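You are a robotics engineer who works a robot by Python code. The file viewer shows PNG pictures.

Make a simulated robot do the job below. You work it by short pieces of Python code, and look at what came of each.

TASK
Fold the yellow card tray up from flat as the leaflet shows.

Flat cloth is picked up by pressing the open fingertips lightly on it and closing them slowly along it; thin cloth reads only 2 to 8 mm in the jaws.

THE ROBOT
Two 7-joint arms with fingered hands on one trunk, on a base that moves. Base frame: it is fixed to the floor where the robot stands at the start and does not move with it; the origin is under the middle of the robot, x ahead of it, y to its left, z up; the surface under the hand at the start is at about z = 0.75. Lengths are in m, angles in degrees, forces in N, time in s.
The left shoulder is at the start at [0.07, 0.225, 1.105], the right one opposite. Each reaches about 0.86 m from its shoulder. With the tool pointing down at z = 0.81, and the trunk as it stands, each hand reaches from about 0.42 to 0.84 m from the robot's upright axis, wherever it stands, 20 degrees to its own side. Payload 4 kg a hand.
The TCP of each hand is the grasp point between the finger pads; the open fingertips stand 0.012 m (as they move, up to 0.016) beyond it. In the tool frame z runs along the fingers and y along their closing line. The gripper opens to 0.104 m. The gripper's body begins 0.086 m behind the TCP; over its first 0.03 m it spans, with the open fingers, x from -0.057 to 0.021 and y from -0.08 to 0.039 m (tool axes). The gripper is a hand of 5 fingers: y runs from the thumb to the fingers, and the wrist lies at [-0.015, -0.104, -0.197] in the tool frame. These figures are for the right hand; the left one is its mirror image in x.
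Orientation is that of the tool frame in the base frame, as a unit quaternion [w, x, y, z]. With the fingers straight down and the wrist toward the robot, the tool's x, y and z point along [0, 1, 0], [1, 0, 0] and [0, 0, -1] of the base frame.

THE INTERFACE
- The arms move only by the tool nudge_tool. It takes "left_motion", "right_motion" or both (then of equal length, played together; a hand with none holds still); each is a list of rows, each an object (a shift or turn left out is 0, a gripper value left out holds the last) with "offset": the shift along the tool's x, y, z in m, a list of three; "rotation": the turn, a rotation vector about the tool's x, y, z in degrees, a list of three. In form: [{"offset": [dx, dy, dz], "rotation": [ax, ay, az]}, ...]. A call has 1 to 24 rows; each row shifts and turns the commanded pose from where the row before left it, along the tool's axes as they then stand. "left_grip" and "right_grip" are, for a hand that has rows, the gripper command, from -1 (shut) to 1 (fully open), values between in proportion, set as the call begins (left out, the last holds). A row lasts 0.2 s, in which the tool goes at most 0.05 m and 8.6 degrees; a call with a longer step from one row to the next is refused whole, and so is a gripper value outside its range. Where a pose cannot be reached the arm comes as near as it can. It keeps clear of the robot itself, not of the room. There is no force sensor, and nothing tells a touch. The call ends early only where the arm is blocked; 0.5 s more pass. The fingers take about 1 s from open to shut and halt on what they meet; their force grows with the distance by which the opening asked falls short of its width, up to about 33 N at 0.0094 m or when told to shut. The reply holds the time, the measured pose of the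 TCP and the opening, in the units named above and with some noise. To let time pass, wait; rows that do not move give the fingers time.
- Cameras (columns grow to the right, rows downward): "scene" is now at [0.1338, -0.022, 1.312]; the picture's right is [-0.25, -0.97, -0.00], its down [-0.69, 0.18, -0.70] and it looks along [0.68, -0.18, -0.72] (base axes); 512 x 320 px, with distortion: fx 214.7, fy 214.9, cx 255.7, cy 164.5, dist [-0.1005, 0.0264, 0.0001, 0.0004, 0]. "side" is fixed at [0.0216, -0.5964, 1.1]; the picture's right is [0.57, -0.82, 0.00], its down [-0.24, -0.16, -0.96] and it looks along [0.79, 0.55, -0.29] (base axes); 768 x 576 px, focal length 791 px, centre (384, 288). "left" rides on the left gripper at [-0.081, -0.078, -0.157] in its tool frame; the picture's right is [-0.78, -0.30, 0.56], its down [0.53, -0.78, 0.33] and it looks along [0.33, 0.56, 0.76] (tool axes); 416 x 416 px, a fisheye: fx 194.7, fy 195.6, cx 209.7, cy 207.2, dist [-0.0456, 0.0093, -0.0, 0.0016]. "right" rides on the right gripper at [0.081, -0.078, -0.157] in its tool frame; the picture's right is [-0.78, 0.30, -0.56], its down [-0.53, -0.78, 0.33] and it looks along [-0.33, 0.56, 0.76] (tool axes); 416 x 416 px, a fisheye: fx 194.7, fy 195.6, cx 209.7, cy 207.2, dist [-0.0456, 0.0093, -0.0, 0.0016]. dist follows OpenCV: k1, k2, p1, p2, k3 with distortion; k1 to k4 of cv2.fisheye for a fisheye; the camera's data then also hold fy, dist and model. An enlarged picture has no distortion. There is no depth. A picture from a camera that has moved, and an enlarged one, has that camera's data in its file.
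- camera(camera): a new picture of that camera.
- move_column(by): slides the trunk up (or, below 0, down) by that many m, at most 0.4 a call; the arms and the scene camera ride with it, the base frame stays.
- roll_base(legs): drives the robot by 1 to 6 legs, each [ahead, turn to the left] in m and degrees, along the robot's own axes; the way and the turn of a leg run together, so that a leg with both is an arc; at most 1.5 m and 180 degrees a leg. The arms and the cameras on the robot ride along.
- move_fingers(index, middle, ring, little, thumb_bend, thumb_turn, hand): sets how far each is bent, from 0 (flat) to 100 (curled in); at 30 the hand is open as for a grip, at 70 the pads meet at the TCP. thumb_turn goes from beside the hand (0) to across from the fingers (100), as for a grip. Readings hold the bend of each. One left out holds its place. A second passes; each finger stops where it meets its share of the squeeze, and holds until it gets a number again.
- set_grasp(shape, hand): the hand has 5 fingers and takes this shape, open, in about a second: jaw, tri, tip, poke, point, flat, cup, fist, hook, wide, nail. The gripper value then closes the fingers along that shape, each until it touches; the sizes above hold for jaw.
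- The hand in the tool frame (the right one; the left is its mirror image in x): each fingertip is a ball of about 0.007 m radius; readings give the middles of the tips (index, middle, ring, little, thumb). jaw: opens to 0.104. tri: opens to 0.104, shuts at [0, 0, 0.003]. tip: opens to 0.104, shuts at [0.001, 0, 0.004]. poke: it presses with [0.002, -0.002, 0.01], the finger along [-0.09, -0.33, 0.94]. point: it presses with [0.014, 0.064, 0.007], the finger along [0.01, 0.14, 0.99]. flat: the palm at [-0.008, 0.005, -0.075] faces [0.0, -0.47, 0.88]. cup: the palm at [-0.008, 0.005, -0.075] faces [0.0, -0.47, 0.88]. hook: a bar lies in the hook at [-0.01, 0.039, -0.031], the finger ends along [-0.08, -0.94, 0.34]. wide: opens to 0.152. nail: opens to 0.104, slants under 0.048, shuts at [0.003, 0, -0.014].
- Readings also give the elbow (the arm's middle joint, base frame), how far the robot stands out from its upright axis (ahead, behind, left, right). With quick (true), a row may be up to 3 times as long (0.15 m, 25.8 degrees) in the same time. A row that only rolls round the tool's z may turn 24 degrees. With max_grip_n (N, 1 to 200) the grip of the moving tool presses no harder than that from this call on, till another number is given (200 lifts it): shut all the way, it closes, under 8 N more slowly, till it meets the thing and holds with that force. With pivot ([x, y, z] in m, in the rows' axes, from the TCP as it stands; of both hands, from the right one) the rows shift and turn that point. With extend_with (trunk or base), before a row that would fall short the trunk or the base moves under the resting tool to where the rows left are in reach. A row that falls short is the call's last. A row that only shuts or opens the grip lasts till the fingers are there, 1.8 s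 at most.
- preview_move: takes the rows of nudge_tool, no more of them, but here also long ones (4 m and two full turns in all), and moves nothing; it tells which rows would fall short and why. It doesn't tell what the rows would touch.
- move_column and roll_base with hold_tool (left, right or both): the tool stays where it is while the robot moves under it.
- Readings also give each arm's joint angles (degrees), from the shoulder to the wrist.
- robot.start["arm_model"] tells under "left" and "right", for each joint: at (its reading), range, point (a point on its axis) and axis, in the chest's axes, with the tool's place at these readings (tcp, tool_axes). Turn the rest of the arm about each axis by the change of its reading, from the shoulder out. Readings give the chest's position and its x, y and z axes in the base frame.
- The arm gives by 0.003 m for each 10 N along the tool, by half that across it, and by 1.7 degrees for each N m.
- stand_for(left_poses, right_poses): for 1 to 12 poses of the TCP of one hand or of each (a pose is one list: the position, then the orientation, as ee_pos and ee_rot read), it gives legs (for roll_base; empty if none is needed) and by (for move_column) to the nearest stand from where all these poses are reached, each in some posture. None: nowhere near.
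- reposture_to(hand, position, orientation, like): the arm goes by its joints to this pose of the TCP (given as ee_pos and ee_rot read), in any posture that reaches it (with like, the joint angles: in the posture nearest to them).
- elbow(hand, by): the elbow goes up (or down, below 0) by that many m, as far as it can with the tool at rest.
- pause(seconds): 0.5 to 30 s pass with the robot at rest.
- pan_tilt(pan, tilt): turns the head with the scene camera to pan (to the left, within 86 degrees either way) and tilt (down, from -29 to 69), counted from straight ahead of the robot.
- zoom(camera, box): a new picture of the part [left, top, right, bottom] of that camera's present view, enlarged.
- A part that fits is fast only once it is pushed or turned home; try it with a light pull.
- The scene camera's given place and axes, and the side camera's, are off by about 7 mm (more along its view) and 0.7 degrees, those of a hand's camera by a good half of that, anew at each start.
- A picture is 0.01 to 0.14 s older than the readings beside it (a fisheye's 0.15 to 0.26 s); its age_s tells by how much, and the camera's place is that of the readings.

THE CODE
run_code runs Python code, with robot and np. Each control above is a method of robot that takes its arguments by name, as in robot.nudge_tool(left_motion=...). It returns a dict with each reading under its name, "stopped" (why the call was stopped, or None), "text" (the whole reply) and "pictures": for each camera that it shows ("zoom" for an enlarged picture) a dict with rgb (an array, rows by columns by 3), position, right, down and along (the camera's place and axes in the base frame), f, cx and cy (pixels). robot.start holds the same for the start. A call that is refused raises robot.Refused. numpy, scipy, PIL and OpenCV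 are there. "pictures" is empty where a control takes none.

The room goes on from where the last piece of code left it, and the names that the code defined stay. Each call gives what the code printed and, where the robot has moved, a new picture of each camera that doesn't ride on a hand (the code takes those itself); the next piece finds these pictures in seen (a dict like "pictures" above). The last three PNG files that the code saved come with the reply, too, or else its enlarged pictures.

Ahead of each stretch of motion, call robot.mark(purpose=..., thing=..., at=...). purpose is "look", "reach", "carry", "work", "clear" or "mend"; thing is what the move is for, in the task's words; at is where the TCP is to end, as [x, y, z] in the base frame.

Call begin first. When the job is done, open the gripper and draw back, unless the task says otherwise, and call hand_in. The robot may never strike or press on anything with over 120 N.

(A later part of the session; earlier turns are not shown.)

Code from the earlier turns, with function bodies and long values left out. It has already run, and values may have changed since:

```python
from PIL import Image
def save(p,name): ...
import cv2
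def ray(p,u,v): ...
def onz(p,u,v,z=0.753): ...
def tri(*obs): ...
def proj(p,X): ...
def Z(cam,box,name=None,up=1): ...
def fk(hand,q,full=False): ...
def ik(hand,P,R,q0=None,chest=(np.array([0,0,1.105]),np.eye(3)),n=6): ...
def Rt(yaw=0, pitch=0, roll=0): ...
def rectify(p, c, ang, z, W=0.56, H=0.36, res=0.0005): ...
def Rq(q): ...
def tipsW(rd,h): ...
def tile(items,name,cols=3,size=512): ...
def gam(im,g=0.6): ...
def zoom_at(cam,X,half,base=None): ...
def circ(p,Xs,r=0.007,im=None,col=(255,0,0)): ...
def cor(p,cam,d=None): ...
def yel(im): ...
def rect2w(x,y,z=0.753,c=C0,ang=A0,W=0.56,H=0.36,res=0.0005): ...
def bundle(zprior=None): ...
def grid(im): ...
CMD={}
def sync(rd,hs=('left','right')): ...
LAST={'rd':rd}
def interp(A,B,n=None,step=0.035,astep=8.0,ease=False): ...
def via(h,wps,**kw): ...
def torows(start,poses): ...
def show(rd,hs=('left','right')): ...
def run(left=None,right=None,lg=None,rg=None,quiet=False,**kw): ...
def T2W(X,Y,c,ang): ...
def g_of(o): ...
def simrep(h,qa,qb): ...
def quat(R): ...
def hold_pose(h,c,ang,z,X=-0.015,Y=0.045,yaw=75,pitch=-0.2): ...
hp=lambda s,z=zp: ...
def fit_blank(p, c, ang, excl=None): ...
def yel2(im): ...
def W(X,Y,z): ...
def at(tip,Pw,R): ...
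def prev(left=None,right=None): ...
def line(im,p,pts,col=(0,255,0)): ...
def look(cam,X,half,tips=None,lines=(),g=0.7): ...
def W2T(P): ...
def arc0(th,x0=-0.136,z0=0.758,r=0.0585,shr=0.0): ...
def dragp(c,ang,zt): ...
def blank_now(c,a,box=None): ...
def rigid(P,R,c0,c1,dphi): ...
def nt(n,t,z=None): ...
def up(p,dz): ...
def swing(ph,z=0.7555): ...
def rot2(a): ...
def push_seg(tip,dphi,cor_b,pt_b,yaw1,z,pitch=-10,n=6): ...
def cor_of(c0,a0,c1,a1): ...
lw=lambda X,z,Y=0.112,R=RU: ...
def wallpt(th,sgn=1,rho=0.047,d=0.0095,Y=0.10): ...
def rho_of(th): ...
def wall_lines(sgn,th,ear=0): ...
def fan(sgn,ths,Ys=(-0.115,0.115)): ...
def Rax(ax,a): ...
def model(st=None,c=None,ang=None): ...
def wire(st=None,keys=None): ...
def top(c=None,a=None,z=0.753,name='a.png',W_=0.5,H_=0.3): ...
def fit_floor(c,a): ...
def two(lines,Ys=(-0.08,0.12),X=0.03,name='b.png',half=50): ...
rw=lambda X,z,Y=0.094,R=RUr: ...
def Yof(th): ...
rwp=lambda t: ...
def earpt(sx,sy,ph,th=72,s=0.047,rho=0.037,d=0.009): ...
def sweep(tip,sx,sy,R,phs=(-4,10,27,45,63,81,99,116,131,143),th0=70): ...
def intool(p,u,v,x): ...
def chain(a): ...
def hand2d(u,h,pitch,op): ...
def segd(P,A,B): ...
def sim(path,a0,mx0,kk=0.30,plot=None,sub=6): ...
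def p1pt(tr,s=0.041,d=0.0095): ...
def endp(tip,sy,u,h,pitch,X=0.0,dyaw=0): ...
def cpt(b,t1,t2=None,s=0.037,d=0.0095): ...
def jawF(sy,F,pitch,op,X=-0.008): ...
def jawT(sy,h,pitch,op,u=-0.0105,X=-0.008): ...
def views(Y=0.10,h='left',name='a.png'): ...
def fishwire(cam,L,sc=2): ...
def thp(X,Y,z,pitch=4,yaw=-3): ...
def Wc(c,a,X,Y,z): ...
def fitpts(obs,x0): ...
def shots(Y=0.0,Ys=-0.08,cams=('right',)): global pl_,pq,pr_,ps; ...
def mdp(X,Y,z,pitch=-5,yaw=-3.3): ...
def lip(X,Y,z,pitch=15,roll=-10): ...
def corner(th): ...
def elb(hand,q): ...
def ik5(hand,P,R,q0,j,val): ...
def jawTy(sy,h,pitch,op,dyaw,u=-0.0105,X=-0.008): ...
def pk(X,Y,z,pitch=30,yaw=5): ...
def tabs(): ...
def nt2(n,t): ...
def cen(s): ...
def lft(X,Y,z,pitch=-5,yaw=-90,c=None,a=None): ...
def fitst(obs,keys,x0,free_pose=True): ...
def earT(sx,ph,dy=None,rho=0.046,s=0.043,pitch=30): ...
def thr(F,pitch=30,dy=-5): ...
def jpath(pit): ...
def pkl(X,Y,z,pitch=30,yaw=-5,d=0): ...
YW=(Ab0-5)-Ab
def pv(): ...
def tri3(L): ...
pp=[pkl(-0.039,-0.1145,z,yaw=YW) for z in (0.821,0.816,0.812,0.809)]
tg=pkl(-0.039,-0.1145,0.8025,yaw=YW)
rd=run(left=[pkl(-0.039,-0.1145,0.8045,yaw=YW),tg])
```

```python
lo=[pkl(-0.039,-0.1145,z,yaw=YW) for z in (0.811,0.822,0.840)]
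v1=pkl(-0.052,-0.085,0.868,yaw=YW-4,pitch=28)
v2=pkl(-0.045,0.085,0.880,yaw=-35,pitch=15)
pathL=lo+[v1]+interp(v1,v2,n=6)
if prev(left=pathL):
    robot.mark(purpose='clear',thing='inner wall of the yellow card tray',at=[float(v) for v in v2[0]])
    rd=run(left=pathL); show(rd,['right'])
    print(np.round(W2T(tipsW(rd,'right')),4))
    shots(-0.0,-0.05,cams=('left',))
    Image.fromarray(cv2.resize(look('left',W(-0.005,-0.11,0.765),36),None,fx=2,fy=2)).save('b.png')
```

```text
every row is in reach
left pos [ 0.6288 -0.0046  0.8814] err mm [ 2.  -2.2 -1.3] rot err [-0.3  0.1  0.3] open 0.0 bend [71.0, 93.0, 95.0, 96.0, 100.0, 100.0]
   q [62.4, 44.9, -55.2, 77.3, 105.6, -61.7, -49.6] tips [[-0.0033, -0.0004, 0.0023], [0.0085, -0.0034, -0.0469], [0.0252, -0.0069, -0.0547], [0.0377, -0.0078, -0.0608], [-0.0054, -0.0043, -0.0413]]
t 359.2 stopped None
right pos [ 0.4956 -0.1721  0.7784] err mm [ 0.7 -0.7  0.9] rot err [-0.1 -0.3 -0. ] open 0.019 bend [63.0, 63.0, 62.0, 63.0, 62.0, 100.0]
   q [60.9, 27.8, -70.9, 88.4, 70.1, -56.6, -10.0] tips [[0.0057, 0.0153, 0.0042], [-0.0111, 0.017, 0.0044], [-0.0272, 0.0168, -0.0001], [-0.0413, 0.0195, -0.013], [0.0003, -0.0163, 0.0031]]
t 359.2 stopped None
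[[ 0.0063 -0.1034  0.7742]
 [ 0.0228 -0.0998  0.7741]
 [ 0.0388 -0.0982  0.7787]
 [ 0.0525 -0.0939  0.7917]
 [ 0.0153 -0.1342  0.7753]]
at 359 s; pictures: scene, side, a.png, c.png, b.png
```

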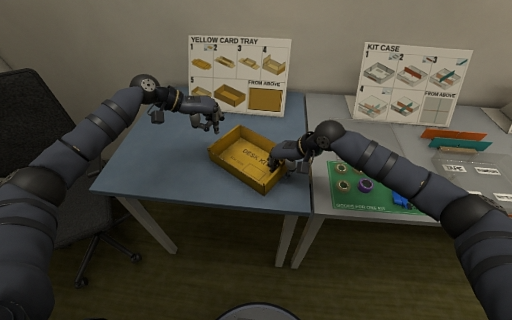

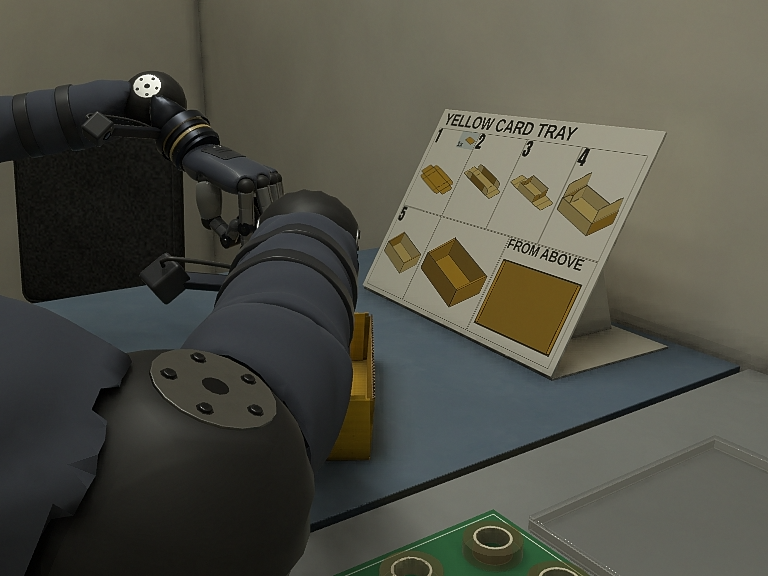

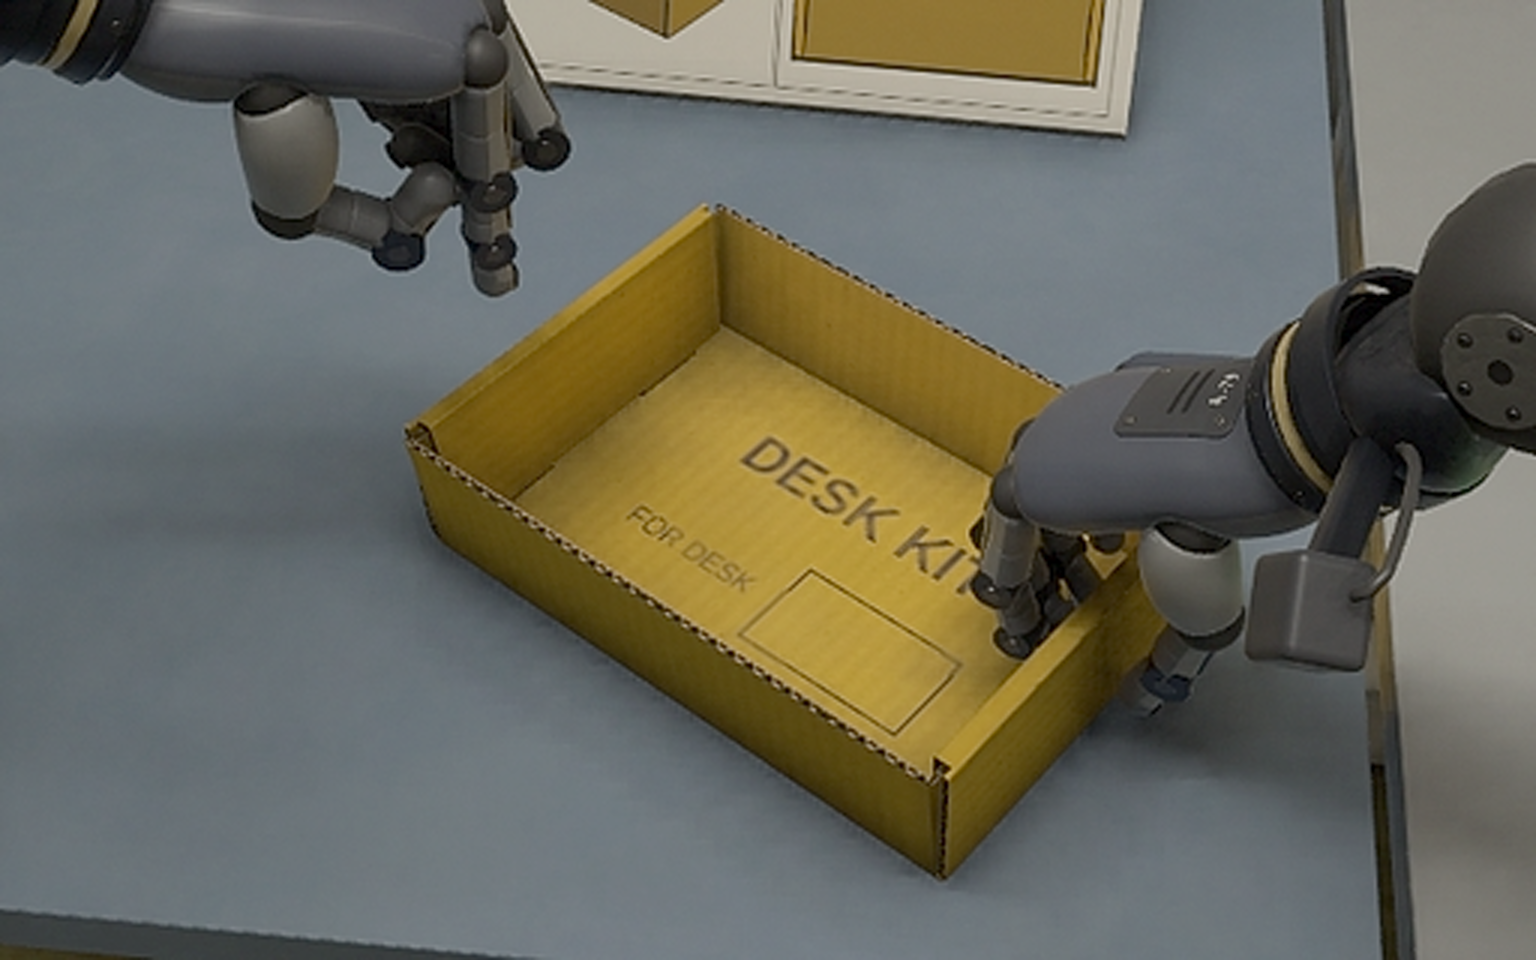

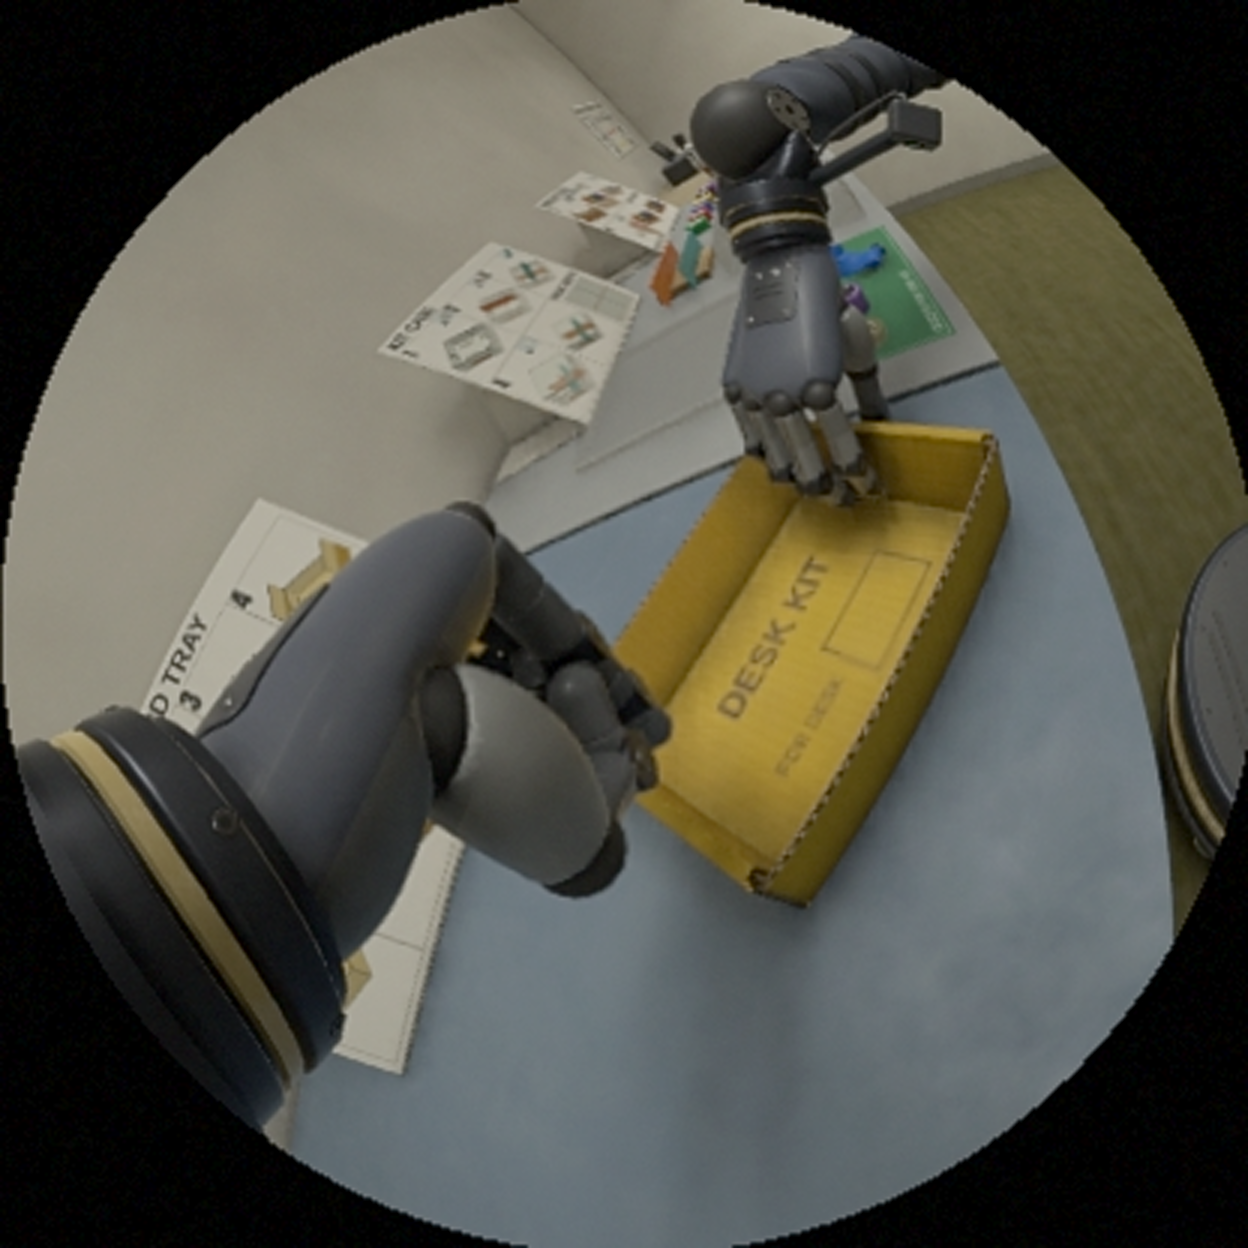

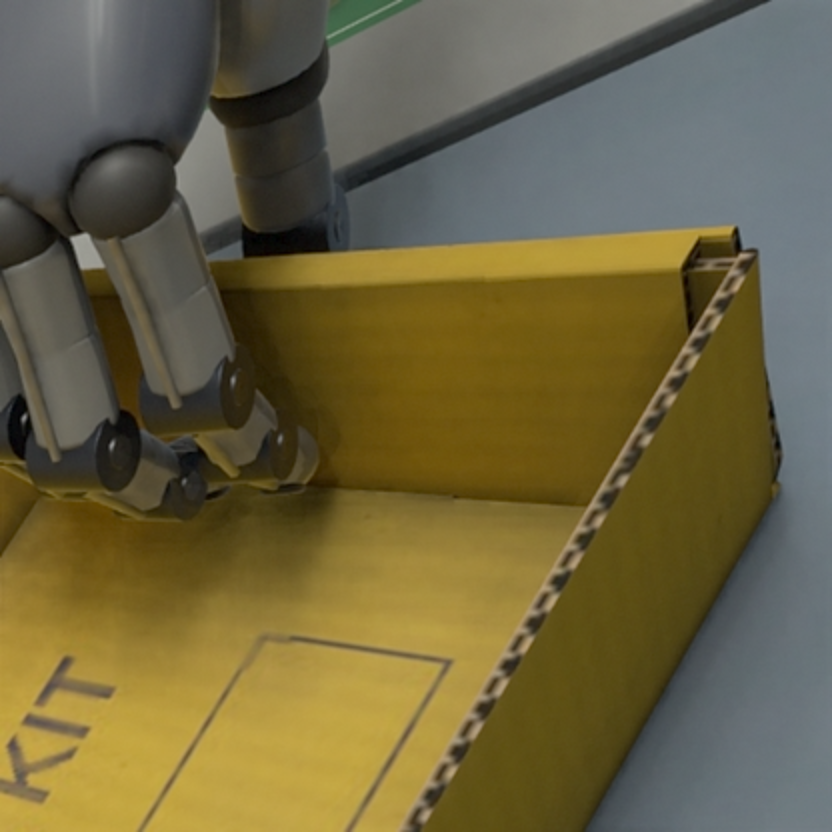

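```python
Pr,Rr=CMD['right']
out=[(Pr+[0,0,dz],Rr) for dz in (0.0,0.002,0.012,0.040,0.075)]
robot.mark(purpose='clear',thing='second end wall of the yellow card tray',at=[float(v) for v in out[-1][0]])
rd=run(right=out,rg=g_of(0.07))
print(np.round(W2T(tipsW(rd,'right')),4))
a=look('left',W(0.0,-0.11,0.772),36); b=look('scene',W(0,0.11,0.772),30); c=look('right',W(0,0.11,0.772),40); d_=look('side',W(0,0.0,0.78),150)
Image.fromarray(cv2.resize(a,None,fx=2.4,fy=2.4,interpolation=cv2.INTER_CUBIC)).save('a.png');Image.fromarray(cv2.resize(b,None,fx=2.4,fy=2.4,interpolation=cv2.INTER_CUBIC)).save('b.png');Image.fromarray(cv2.resize(c,None,fx=2.4,fy=2.4,interpolation=cv2.INTER_CUBIC)).save('c.png')
```

```text
right pos [ 0.4942 -0.1715  0.8526] err mm [-0.7 -0.1  0.1] rot err [-0.  -0.4 -0. ] open 0.0679 bend [43.0, 43.0, 43.0, 43.0, 45.0, 99.0]
   q [67.8, 28.9, -68.6, 93.0, 74.2, -63.6, -5.8] tips [[0.0059, 0.0418, 0.0035], [-0.0106, 0.0424, 0.0037], [-0.027, 0.0423, 0.0009], [-0.0415, 0.0438, -0.013], [0.0001, -0.0428, 0.003]]
t 361.9 stopped None
[[ 0.0018 -0.0779  0.8492]
 [ 0.0181 -0.0754  0.8491]
 [ 0.0344 -0.0736  0.852 ]
 [ 0.0486 -0.0706  0.866 ]
 [ 0.0173 -0.1613  0.8494]]
at 362 s; pictures: scene, side, a.png, b.png, c.png
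```

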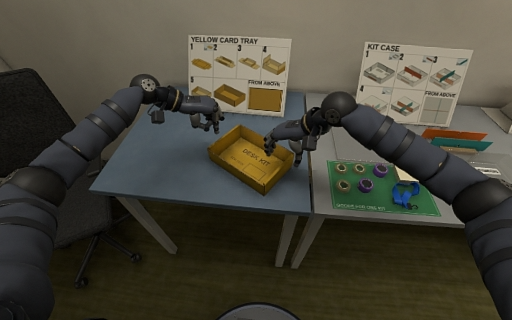

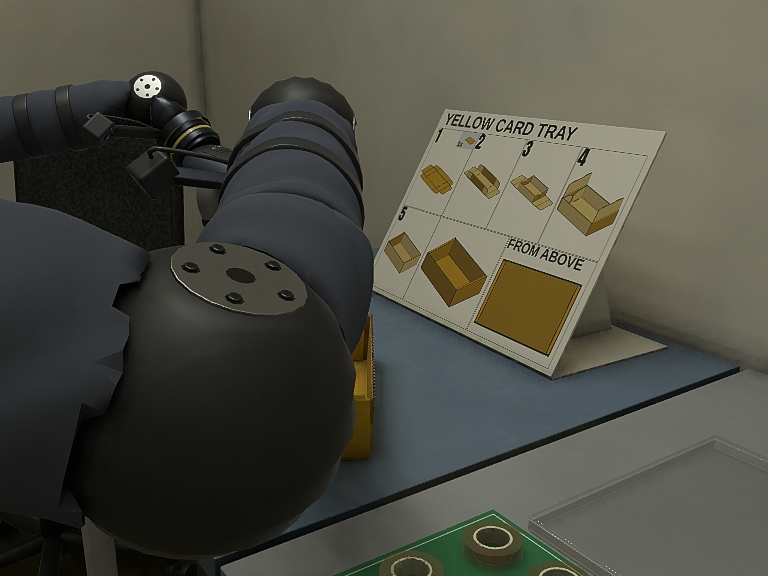

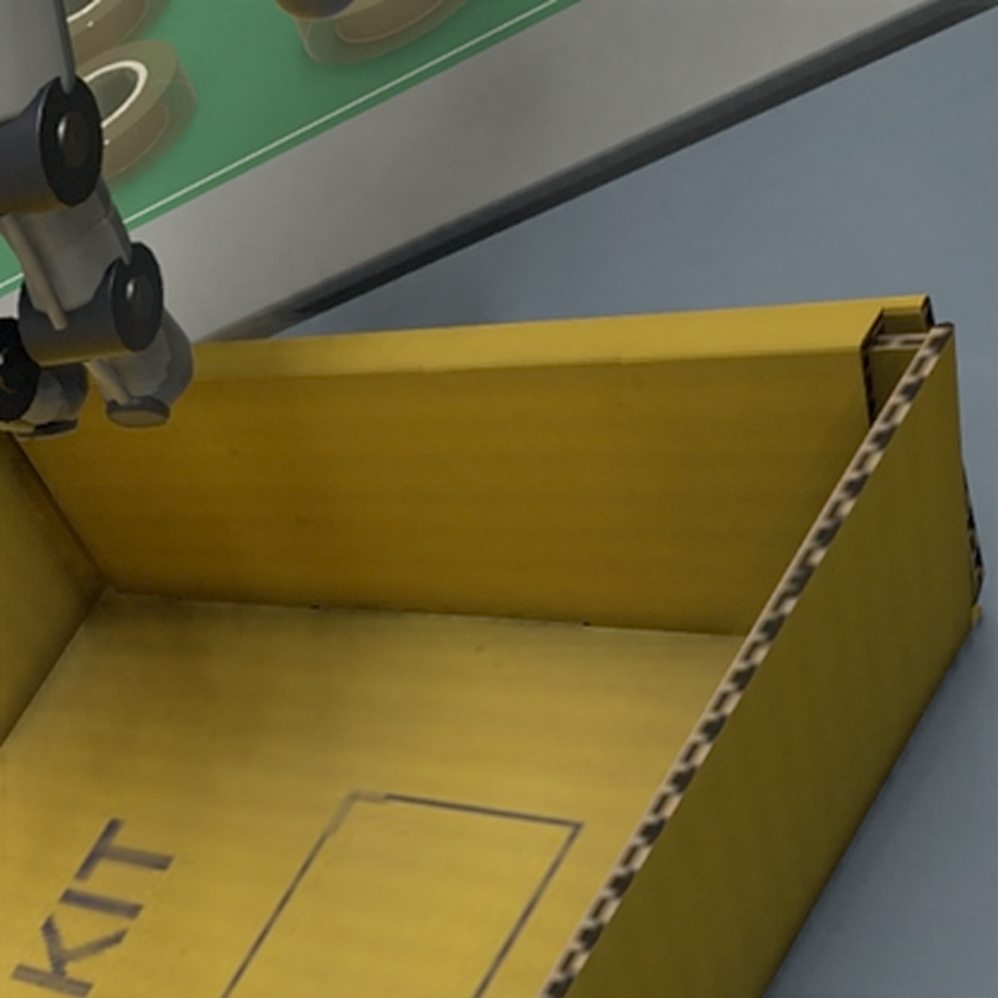

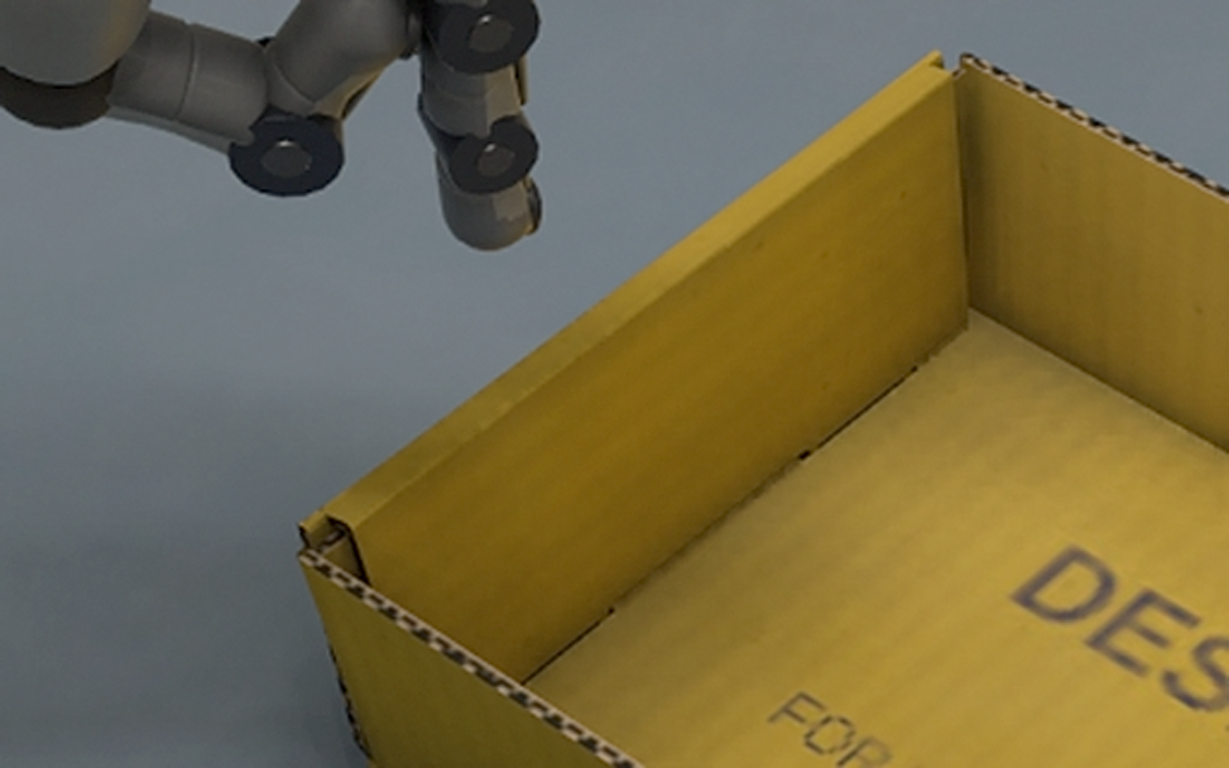

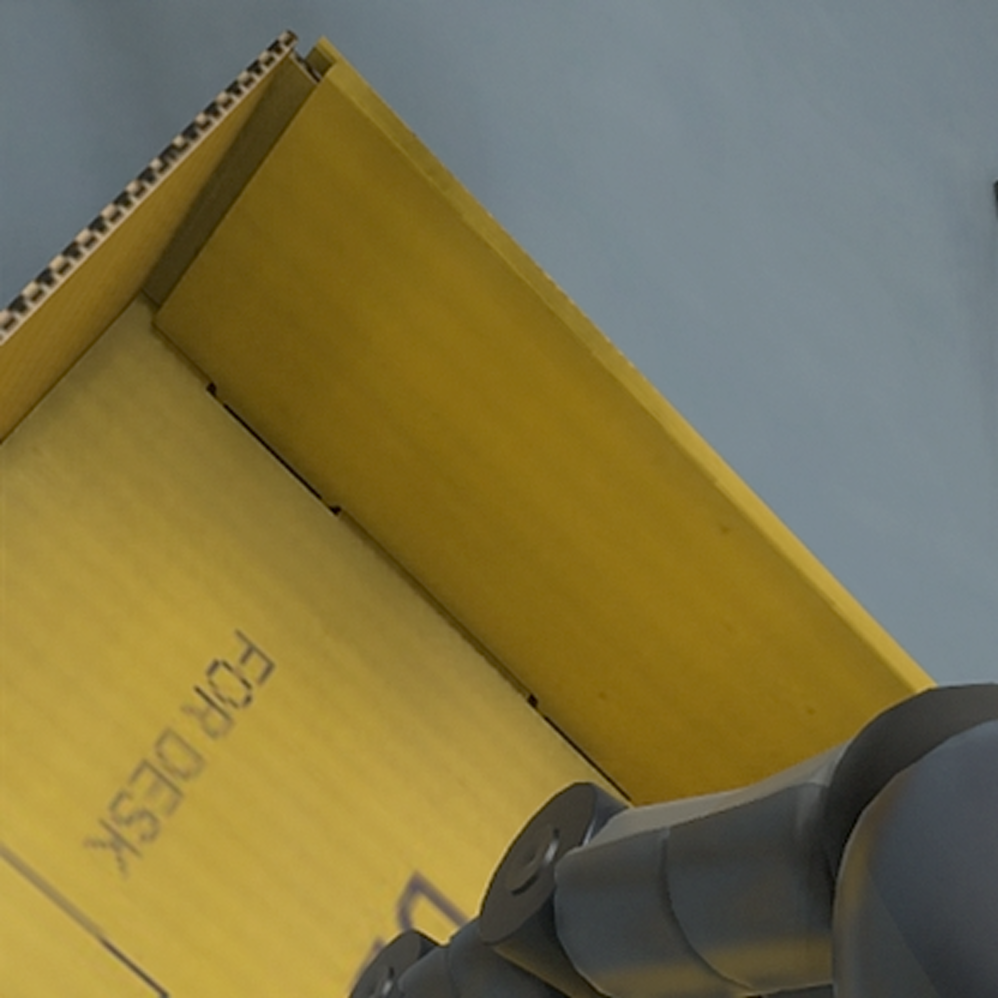

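```python
a=look('right',W(-0.038,0.111,0.756),12); b=look('scene',W(0.04,0.111,0.756),10); c=look('left',W(-0.02,-0.111,0.756),12); d_=look('left',W(0.04,-0.111,0.756),12)
tile([cv2.resize(a,(700,700),interpolation=cv2.INTER_CUBIC),cv2.resize(b[:,96:416],(700,700),interpolation=cv2.INTER_CUBIC),cv2.resize(c,(700,700),interpolation=cv2.INTER_CUBIC),cv2.resize(d_,(700,700),interpolation=cv2.INTER_CUBIC)],'a.png',2)
ims=[];PZ={}
for nm,Y in (('p',0.113),('m',-0.113)):
    for cam,hf in (('scene',9),('right',22 if Y>0 else 40),('left',30 if Y>0 else 16)):
        im=look(cam,W(-0.068,Y,0.808),hf); PZ[nm,cam]=LAST[cam]
        ims.append(cv2.resize(im[:,96:416] if cam=='scene' else im,(500,500),interpolation=cv2.INTER_CUBIC))
tile(ims,'b.png',3)
```

```text
at 362 s; pictures: a.png, b.png
```

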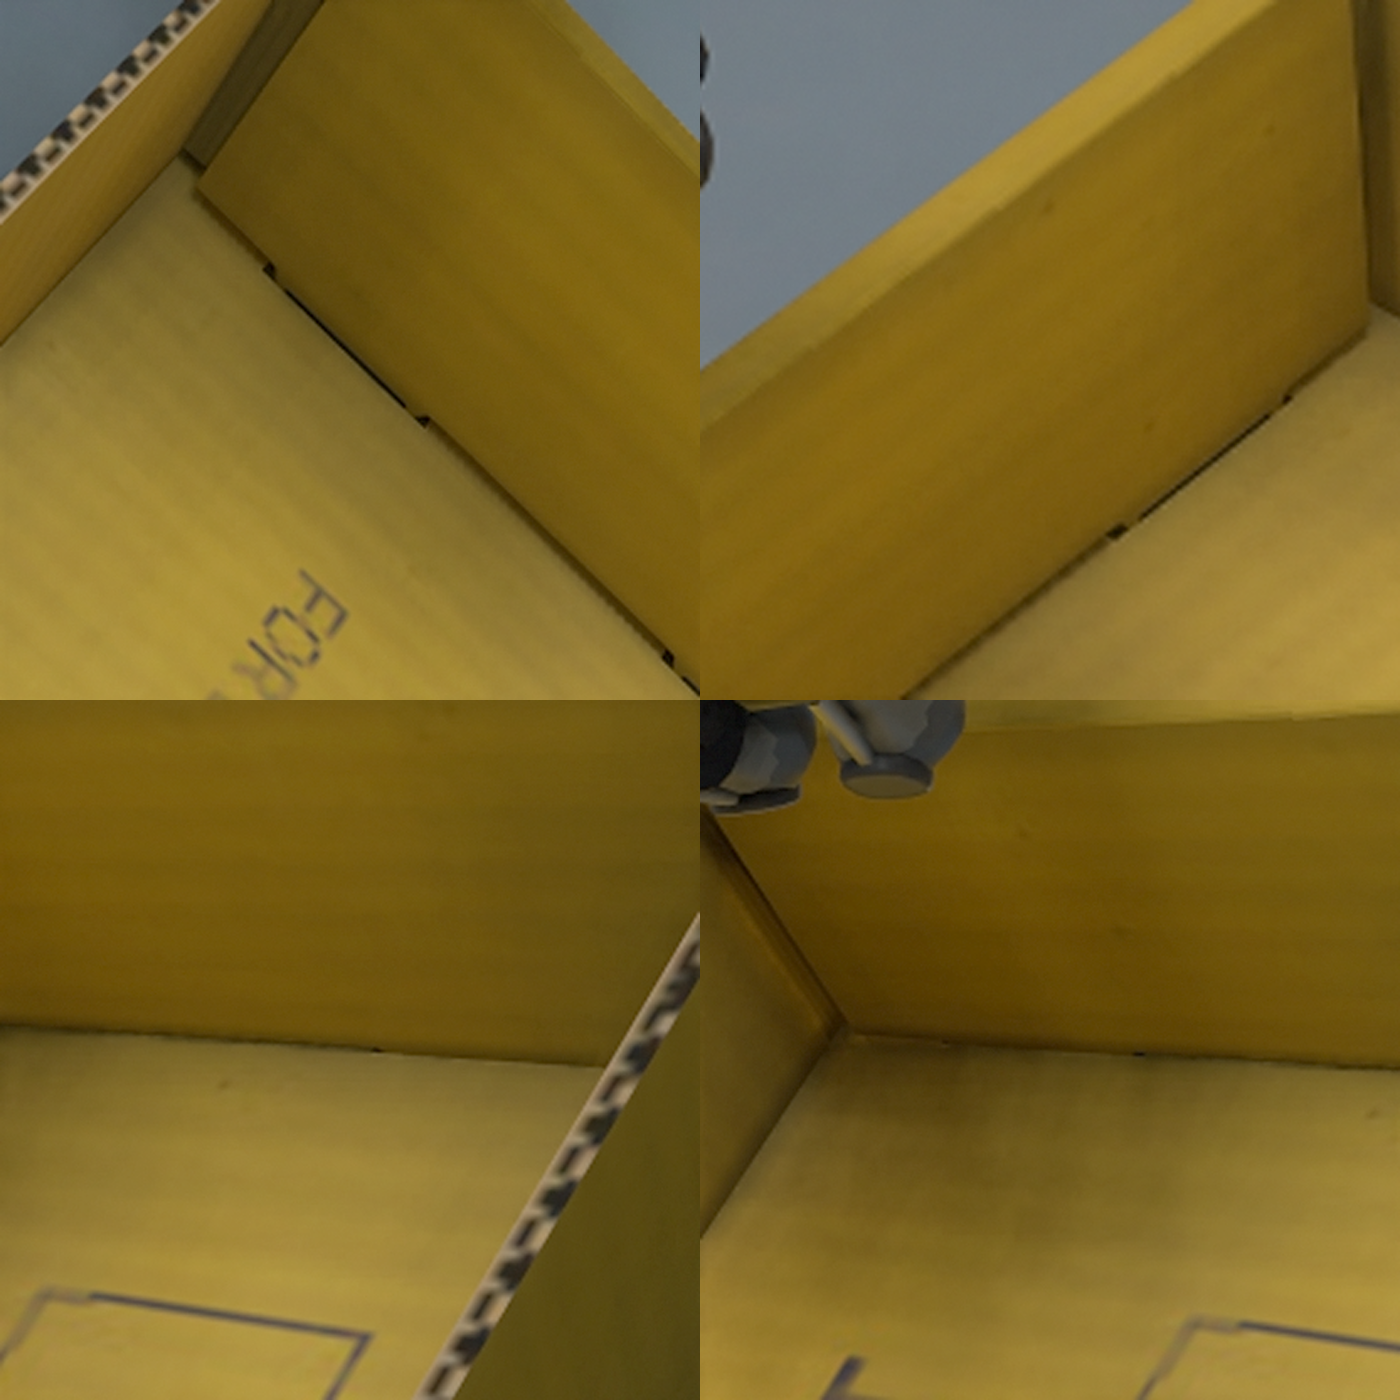

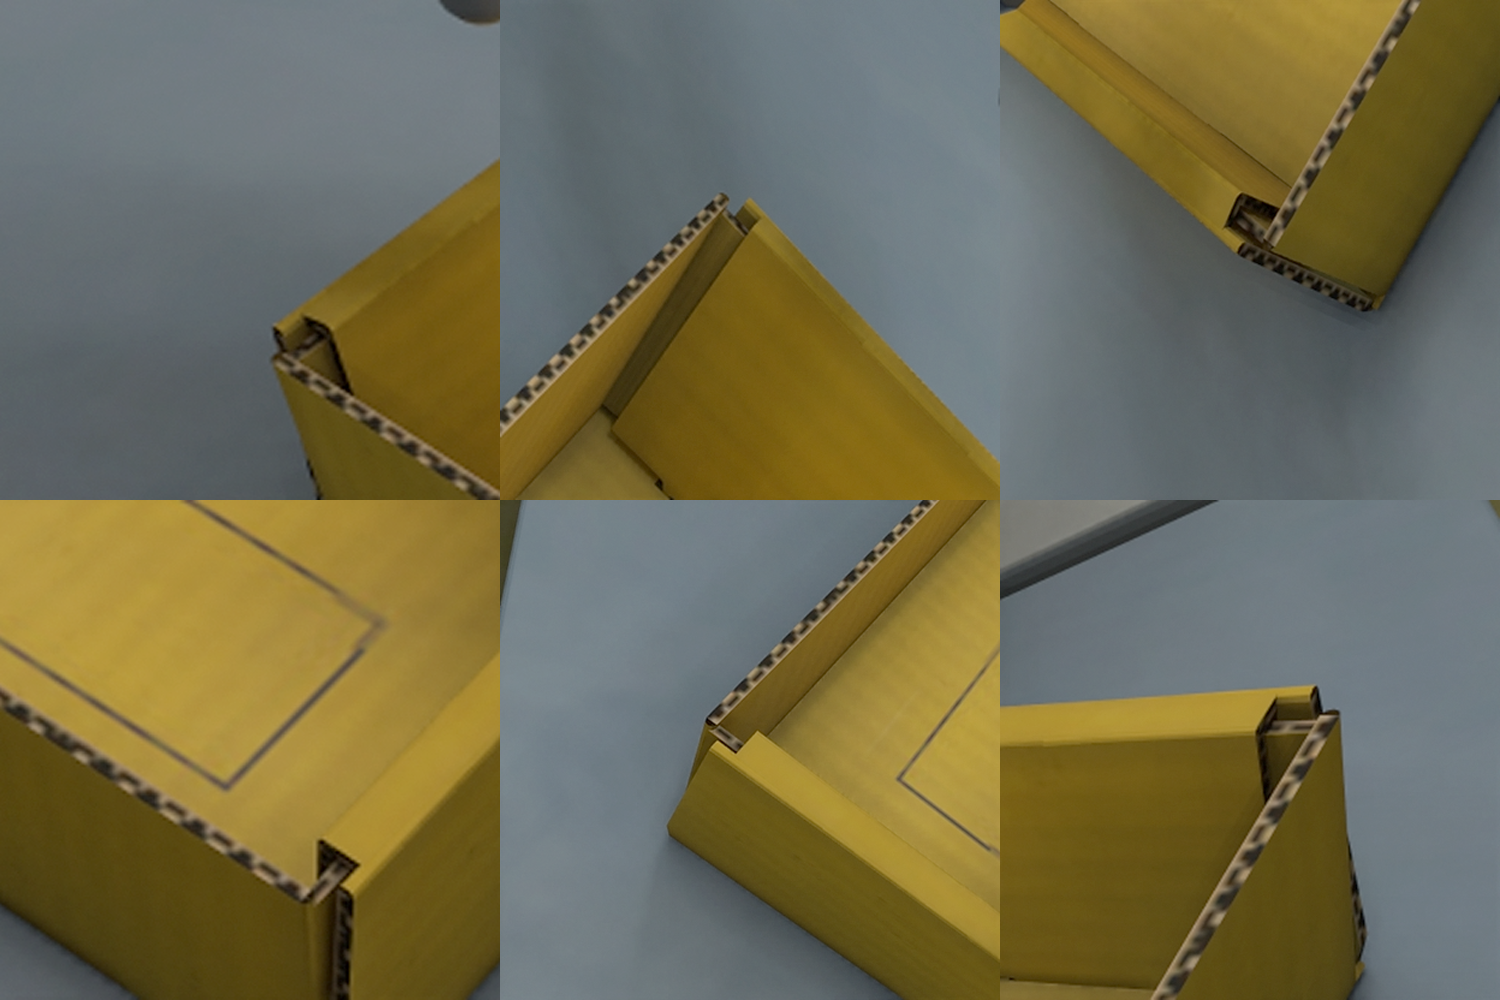

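```python
def T3(nm,s,r,l):
    P,res=tri3([(PZ[nm,'scene'],s),(PZ[nm,'right'],r),(PZ[nm,'left'],l)]); return P,res
pts={'p_in':T3('p',(307.8,208.6),(216.3,186.4),(199.7,161.4)),'p_out':T3('p',(272,209.3),(208,166.4),(198.8,209.7)),
     'm_in':T3('m',(299.5,218.2),(214.7,192.2),(213.8,193.9)),'m_out':T3('m',(321.3,252.8),(175.6,206.3),(263.7,155.6))}
for k,(P,r) in pts.items(): print(k,W2T(P).round(4),r)
shots(0.0,0.0,cams=('right',))
pl_=cor(robot.camera(camera='left')['pictures']['left'],'left'); Image.fromarray(cv2.resize(gam(pl_['rgb'],0.7),None,fx=3,fy=3,interpolation=cv2.INTER_CUBIC)).save('b.png')
```

```text
p_in [[-0.0675  0.1104  0.817 ]] [-0.6  0.2 -0.1  0.2 -0.2 -0.4]
p_out [[-0.0717  0.1183  0.8147]] [-0.4  0.5  0.5  0.1  0.1 -0.2]
m_in [[-0.069  -0.1105  0.8136]] [-0.4 -0.4  1.2  0.8  1.1 -0.1]
m_out [[-0.0731 -0.119   0.8133]] [-0.4 -0.2  1.5  0.9  1.2 -0.1]
at 362 s; pictures: a.png, c.png, b.png
```

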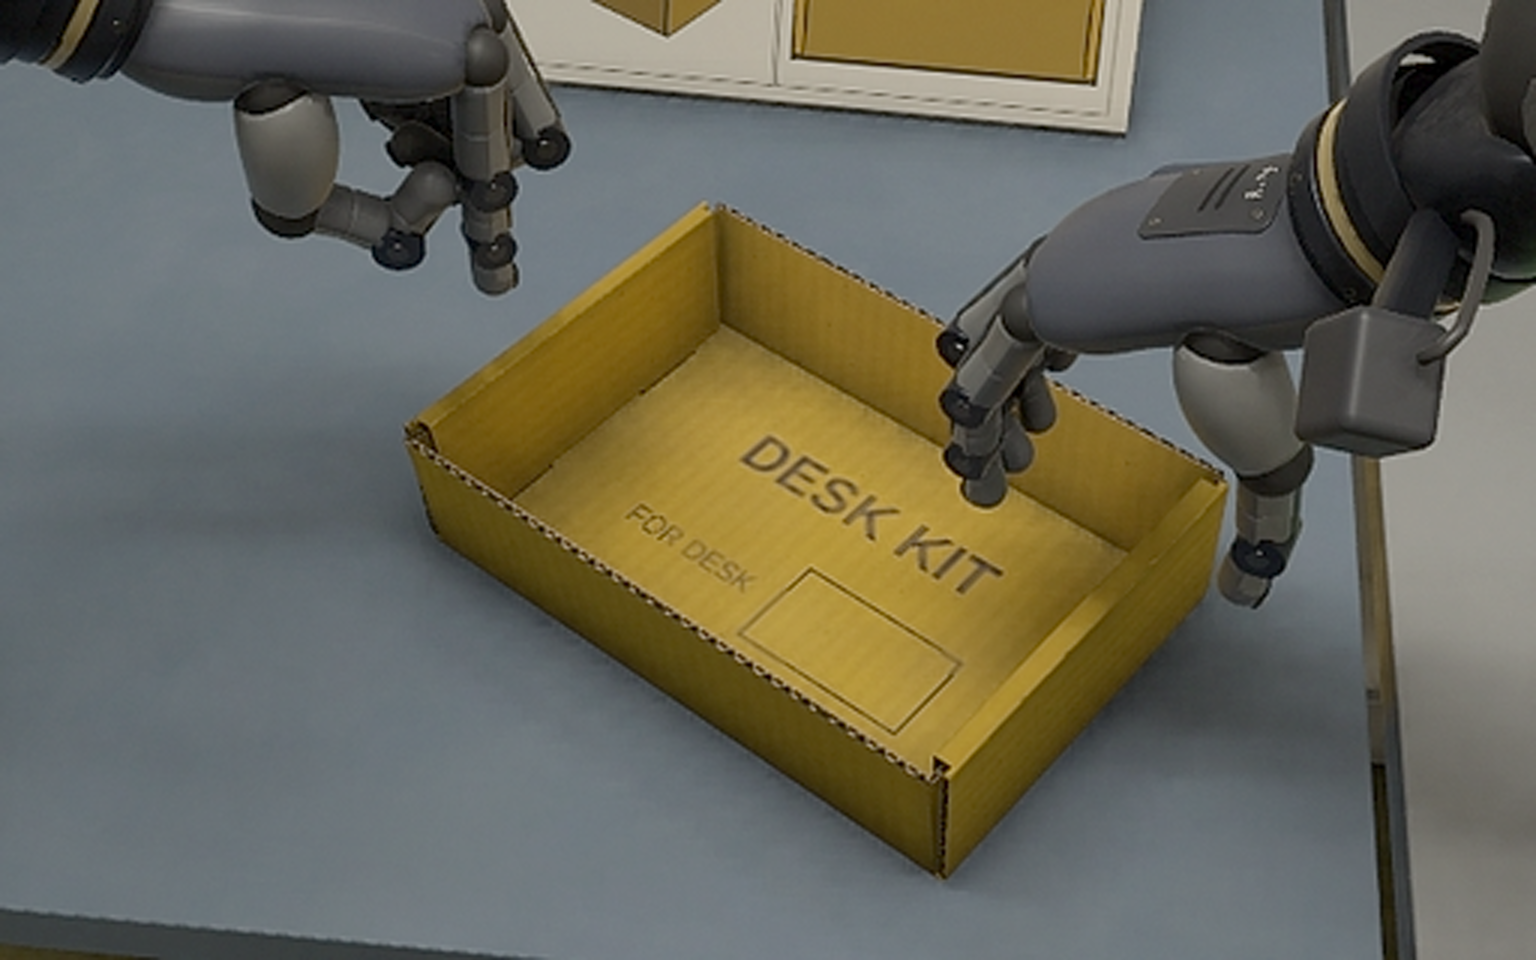

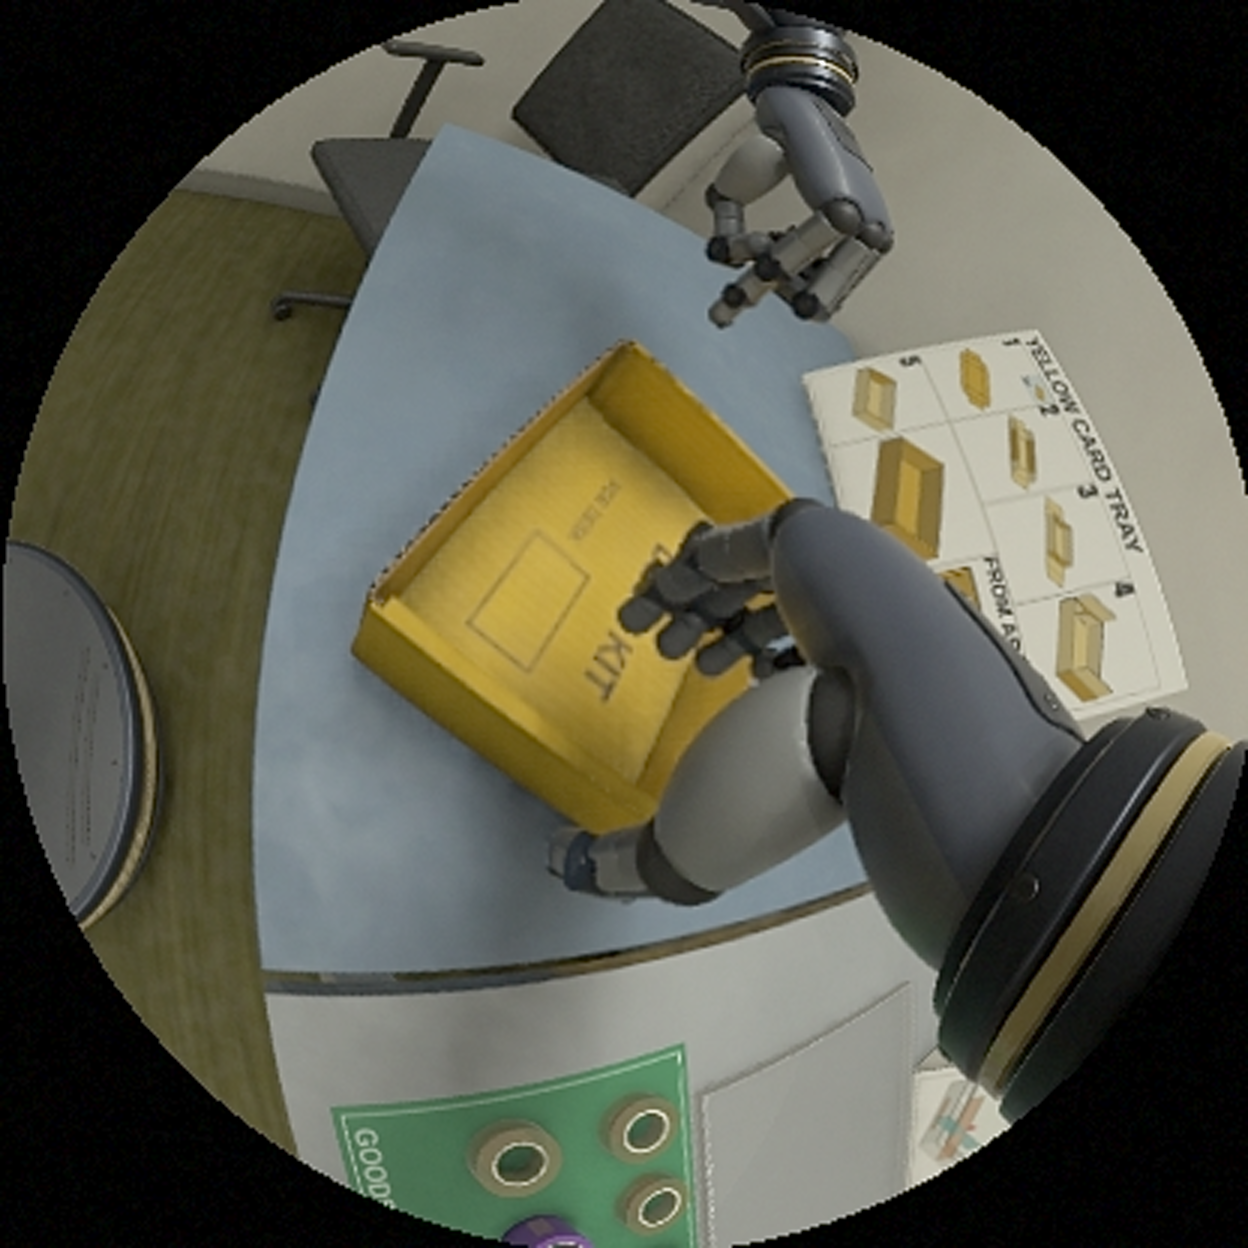

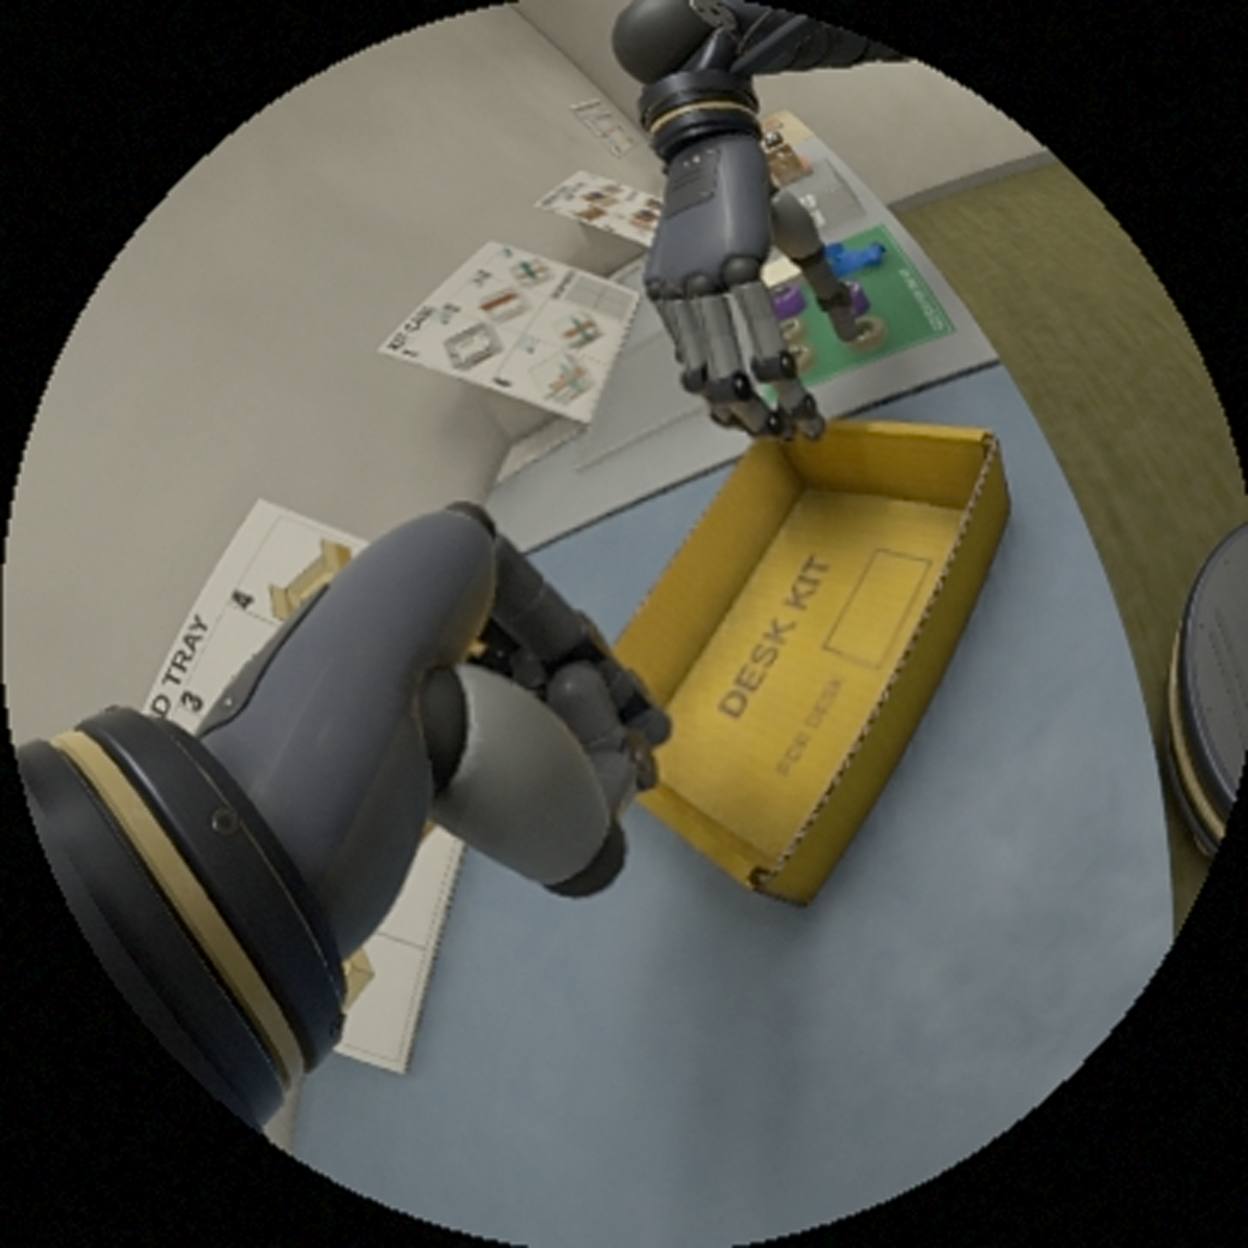

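```python
PKL=np.array([-0.0030,0.0005,0.0028])
XQ=-0.010; YQ=0.1115
def pq_(z,Y=None,X=None): return pkl(XQ if X is None else X,YQ if Y is None else Y,z,yaw=-22,pitch=26)
ap=via('left',[pq_(0.848,Y=0.109,X=-0.018)],n=3)+[pq_(0.832)]
if prev(left=ap+[pq_(0.81)]):
    robot.mark(purpose='reach',thing='top of the first inner wall of the yellow card tray',at=[float(v) for v in ap[-1][0]])
    rd=run(left=ap)
    print(np.round(W2T(tipsW(rd,'left'))[0],4))
    def pv2():
        global V
        a=look('scene',W(-0.01,0.112,0.79),22); V={'scene':LAST['scene']}; b=look('right',W(-0.02,0.112,0.79),30); V['right']=LAST['right']; c=look('left',W(-0.03,0.112,0.818),30); V['left']=LAST['left']
        tile([cv2.resize(a[:,96:416],(640,640),interpolation=cv2.INTER_CUBIC),cv2.resize(b,(640,640),interpolation=cv2.INTER_CUBIC),cv2.resize(c,(640,640),interpolation=cv2.INTER_CUBIC),cv2.resize(look('right',W(-0.038,0.111,0.756),12),(640,640),interpolation=cv2.INTER_CUBIC)],'a.png',2)
    pv2()
```

```text
every row is in reach
left pos [ 0.6694 -0.0164  0.8318] err mm [ 0.9 -2.2 -2.5] rot err [0.2 0.3 0.1] open 0.0 bend [71.0, 93.0, 95.0, 96.0, 100.0, 100.0]
   q [52.6, 42.9, -51.3, 72.9, 107.7, -44.1, -53.9] tips [[-0.0033, -0.0004, 0.0023], [0.0085, -0.0034, -0.0469], [0.0252, -0.0069, -0.0547], [0.0377, -0.0078, -0.0608], [-0.0054, -0.0043, -0.0413]]
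t 363.3 stopped None
[-0.0088  0.111   0.8296]
at 363 s; pictures: scene, side, a.png
```

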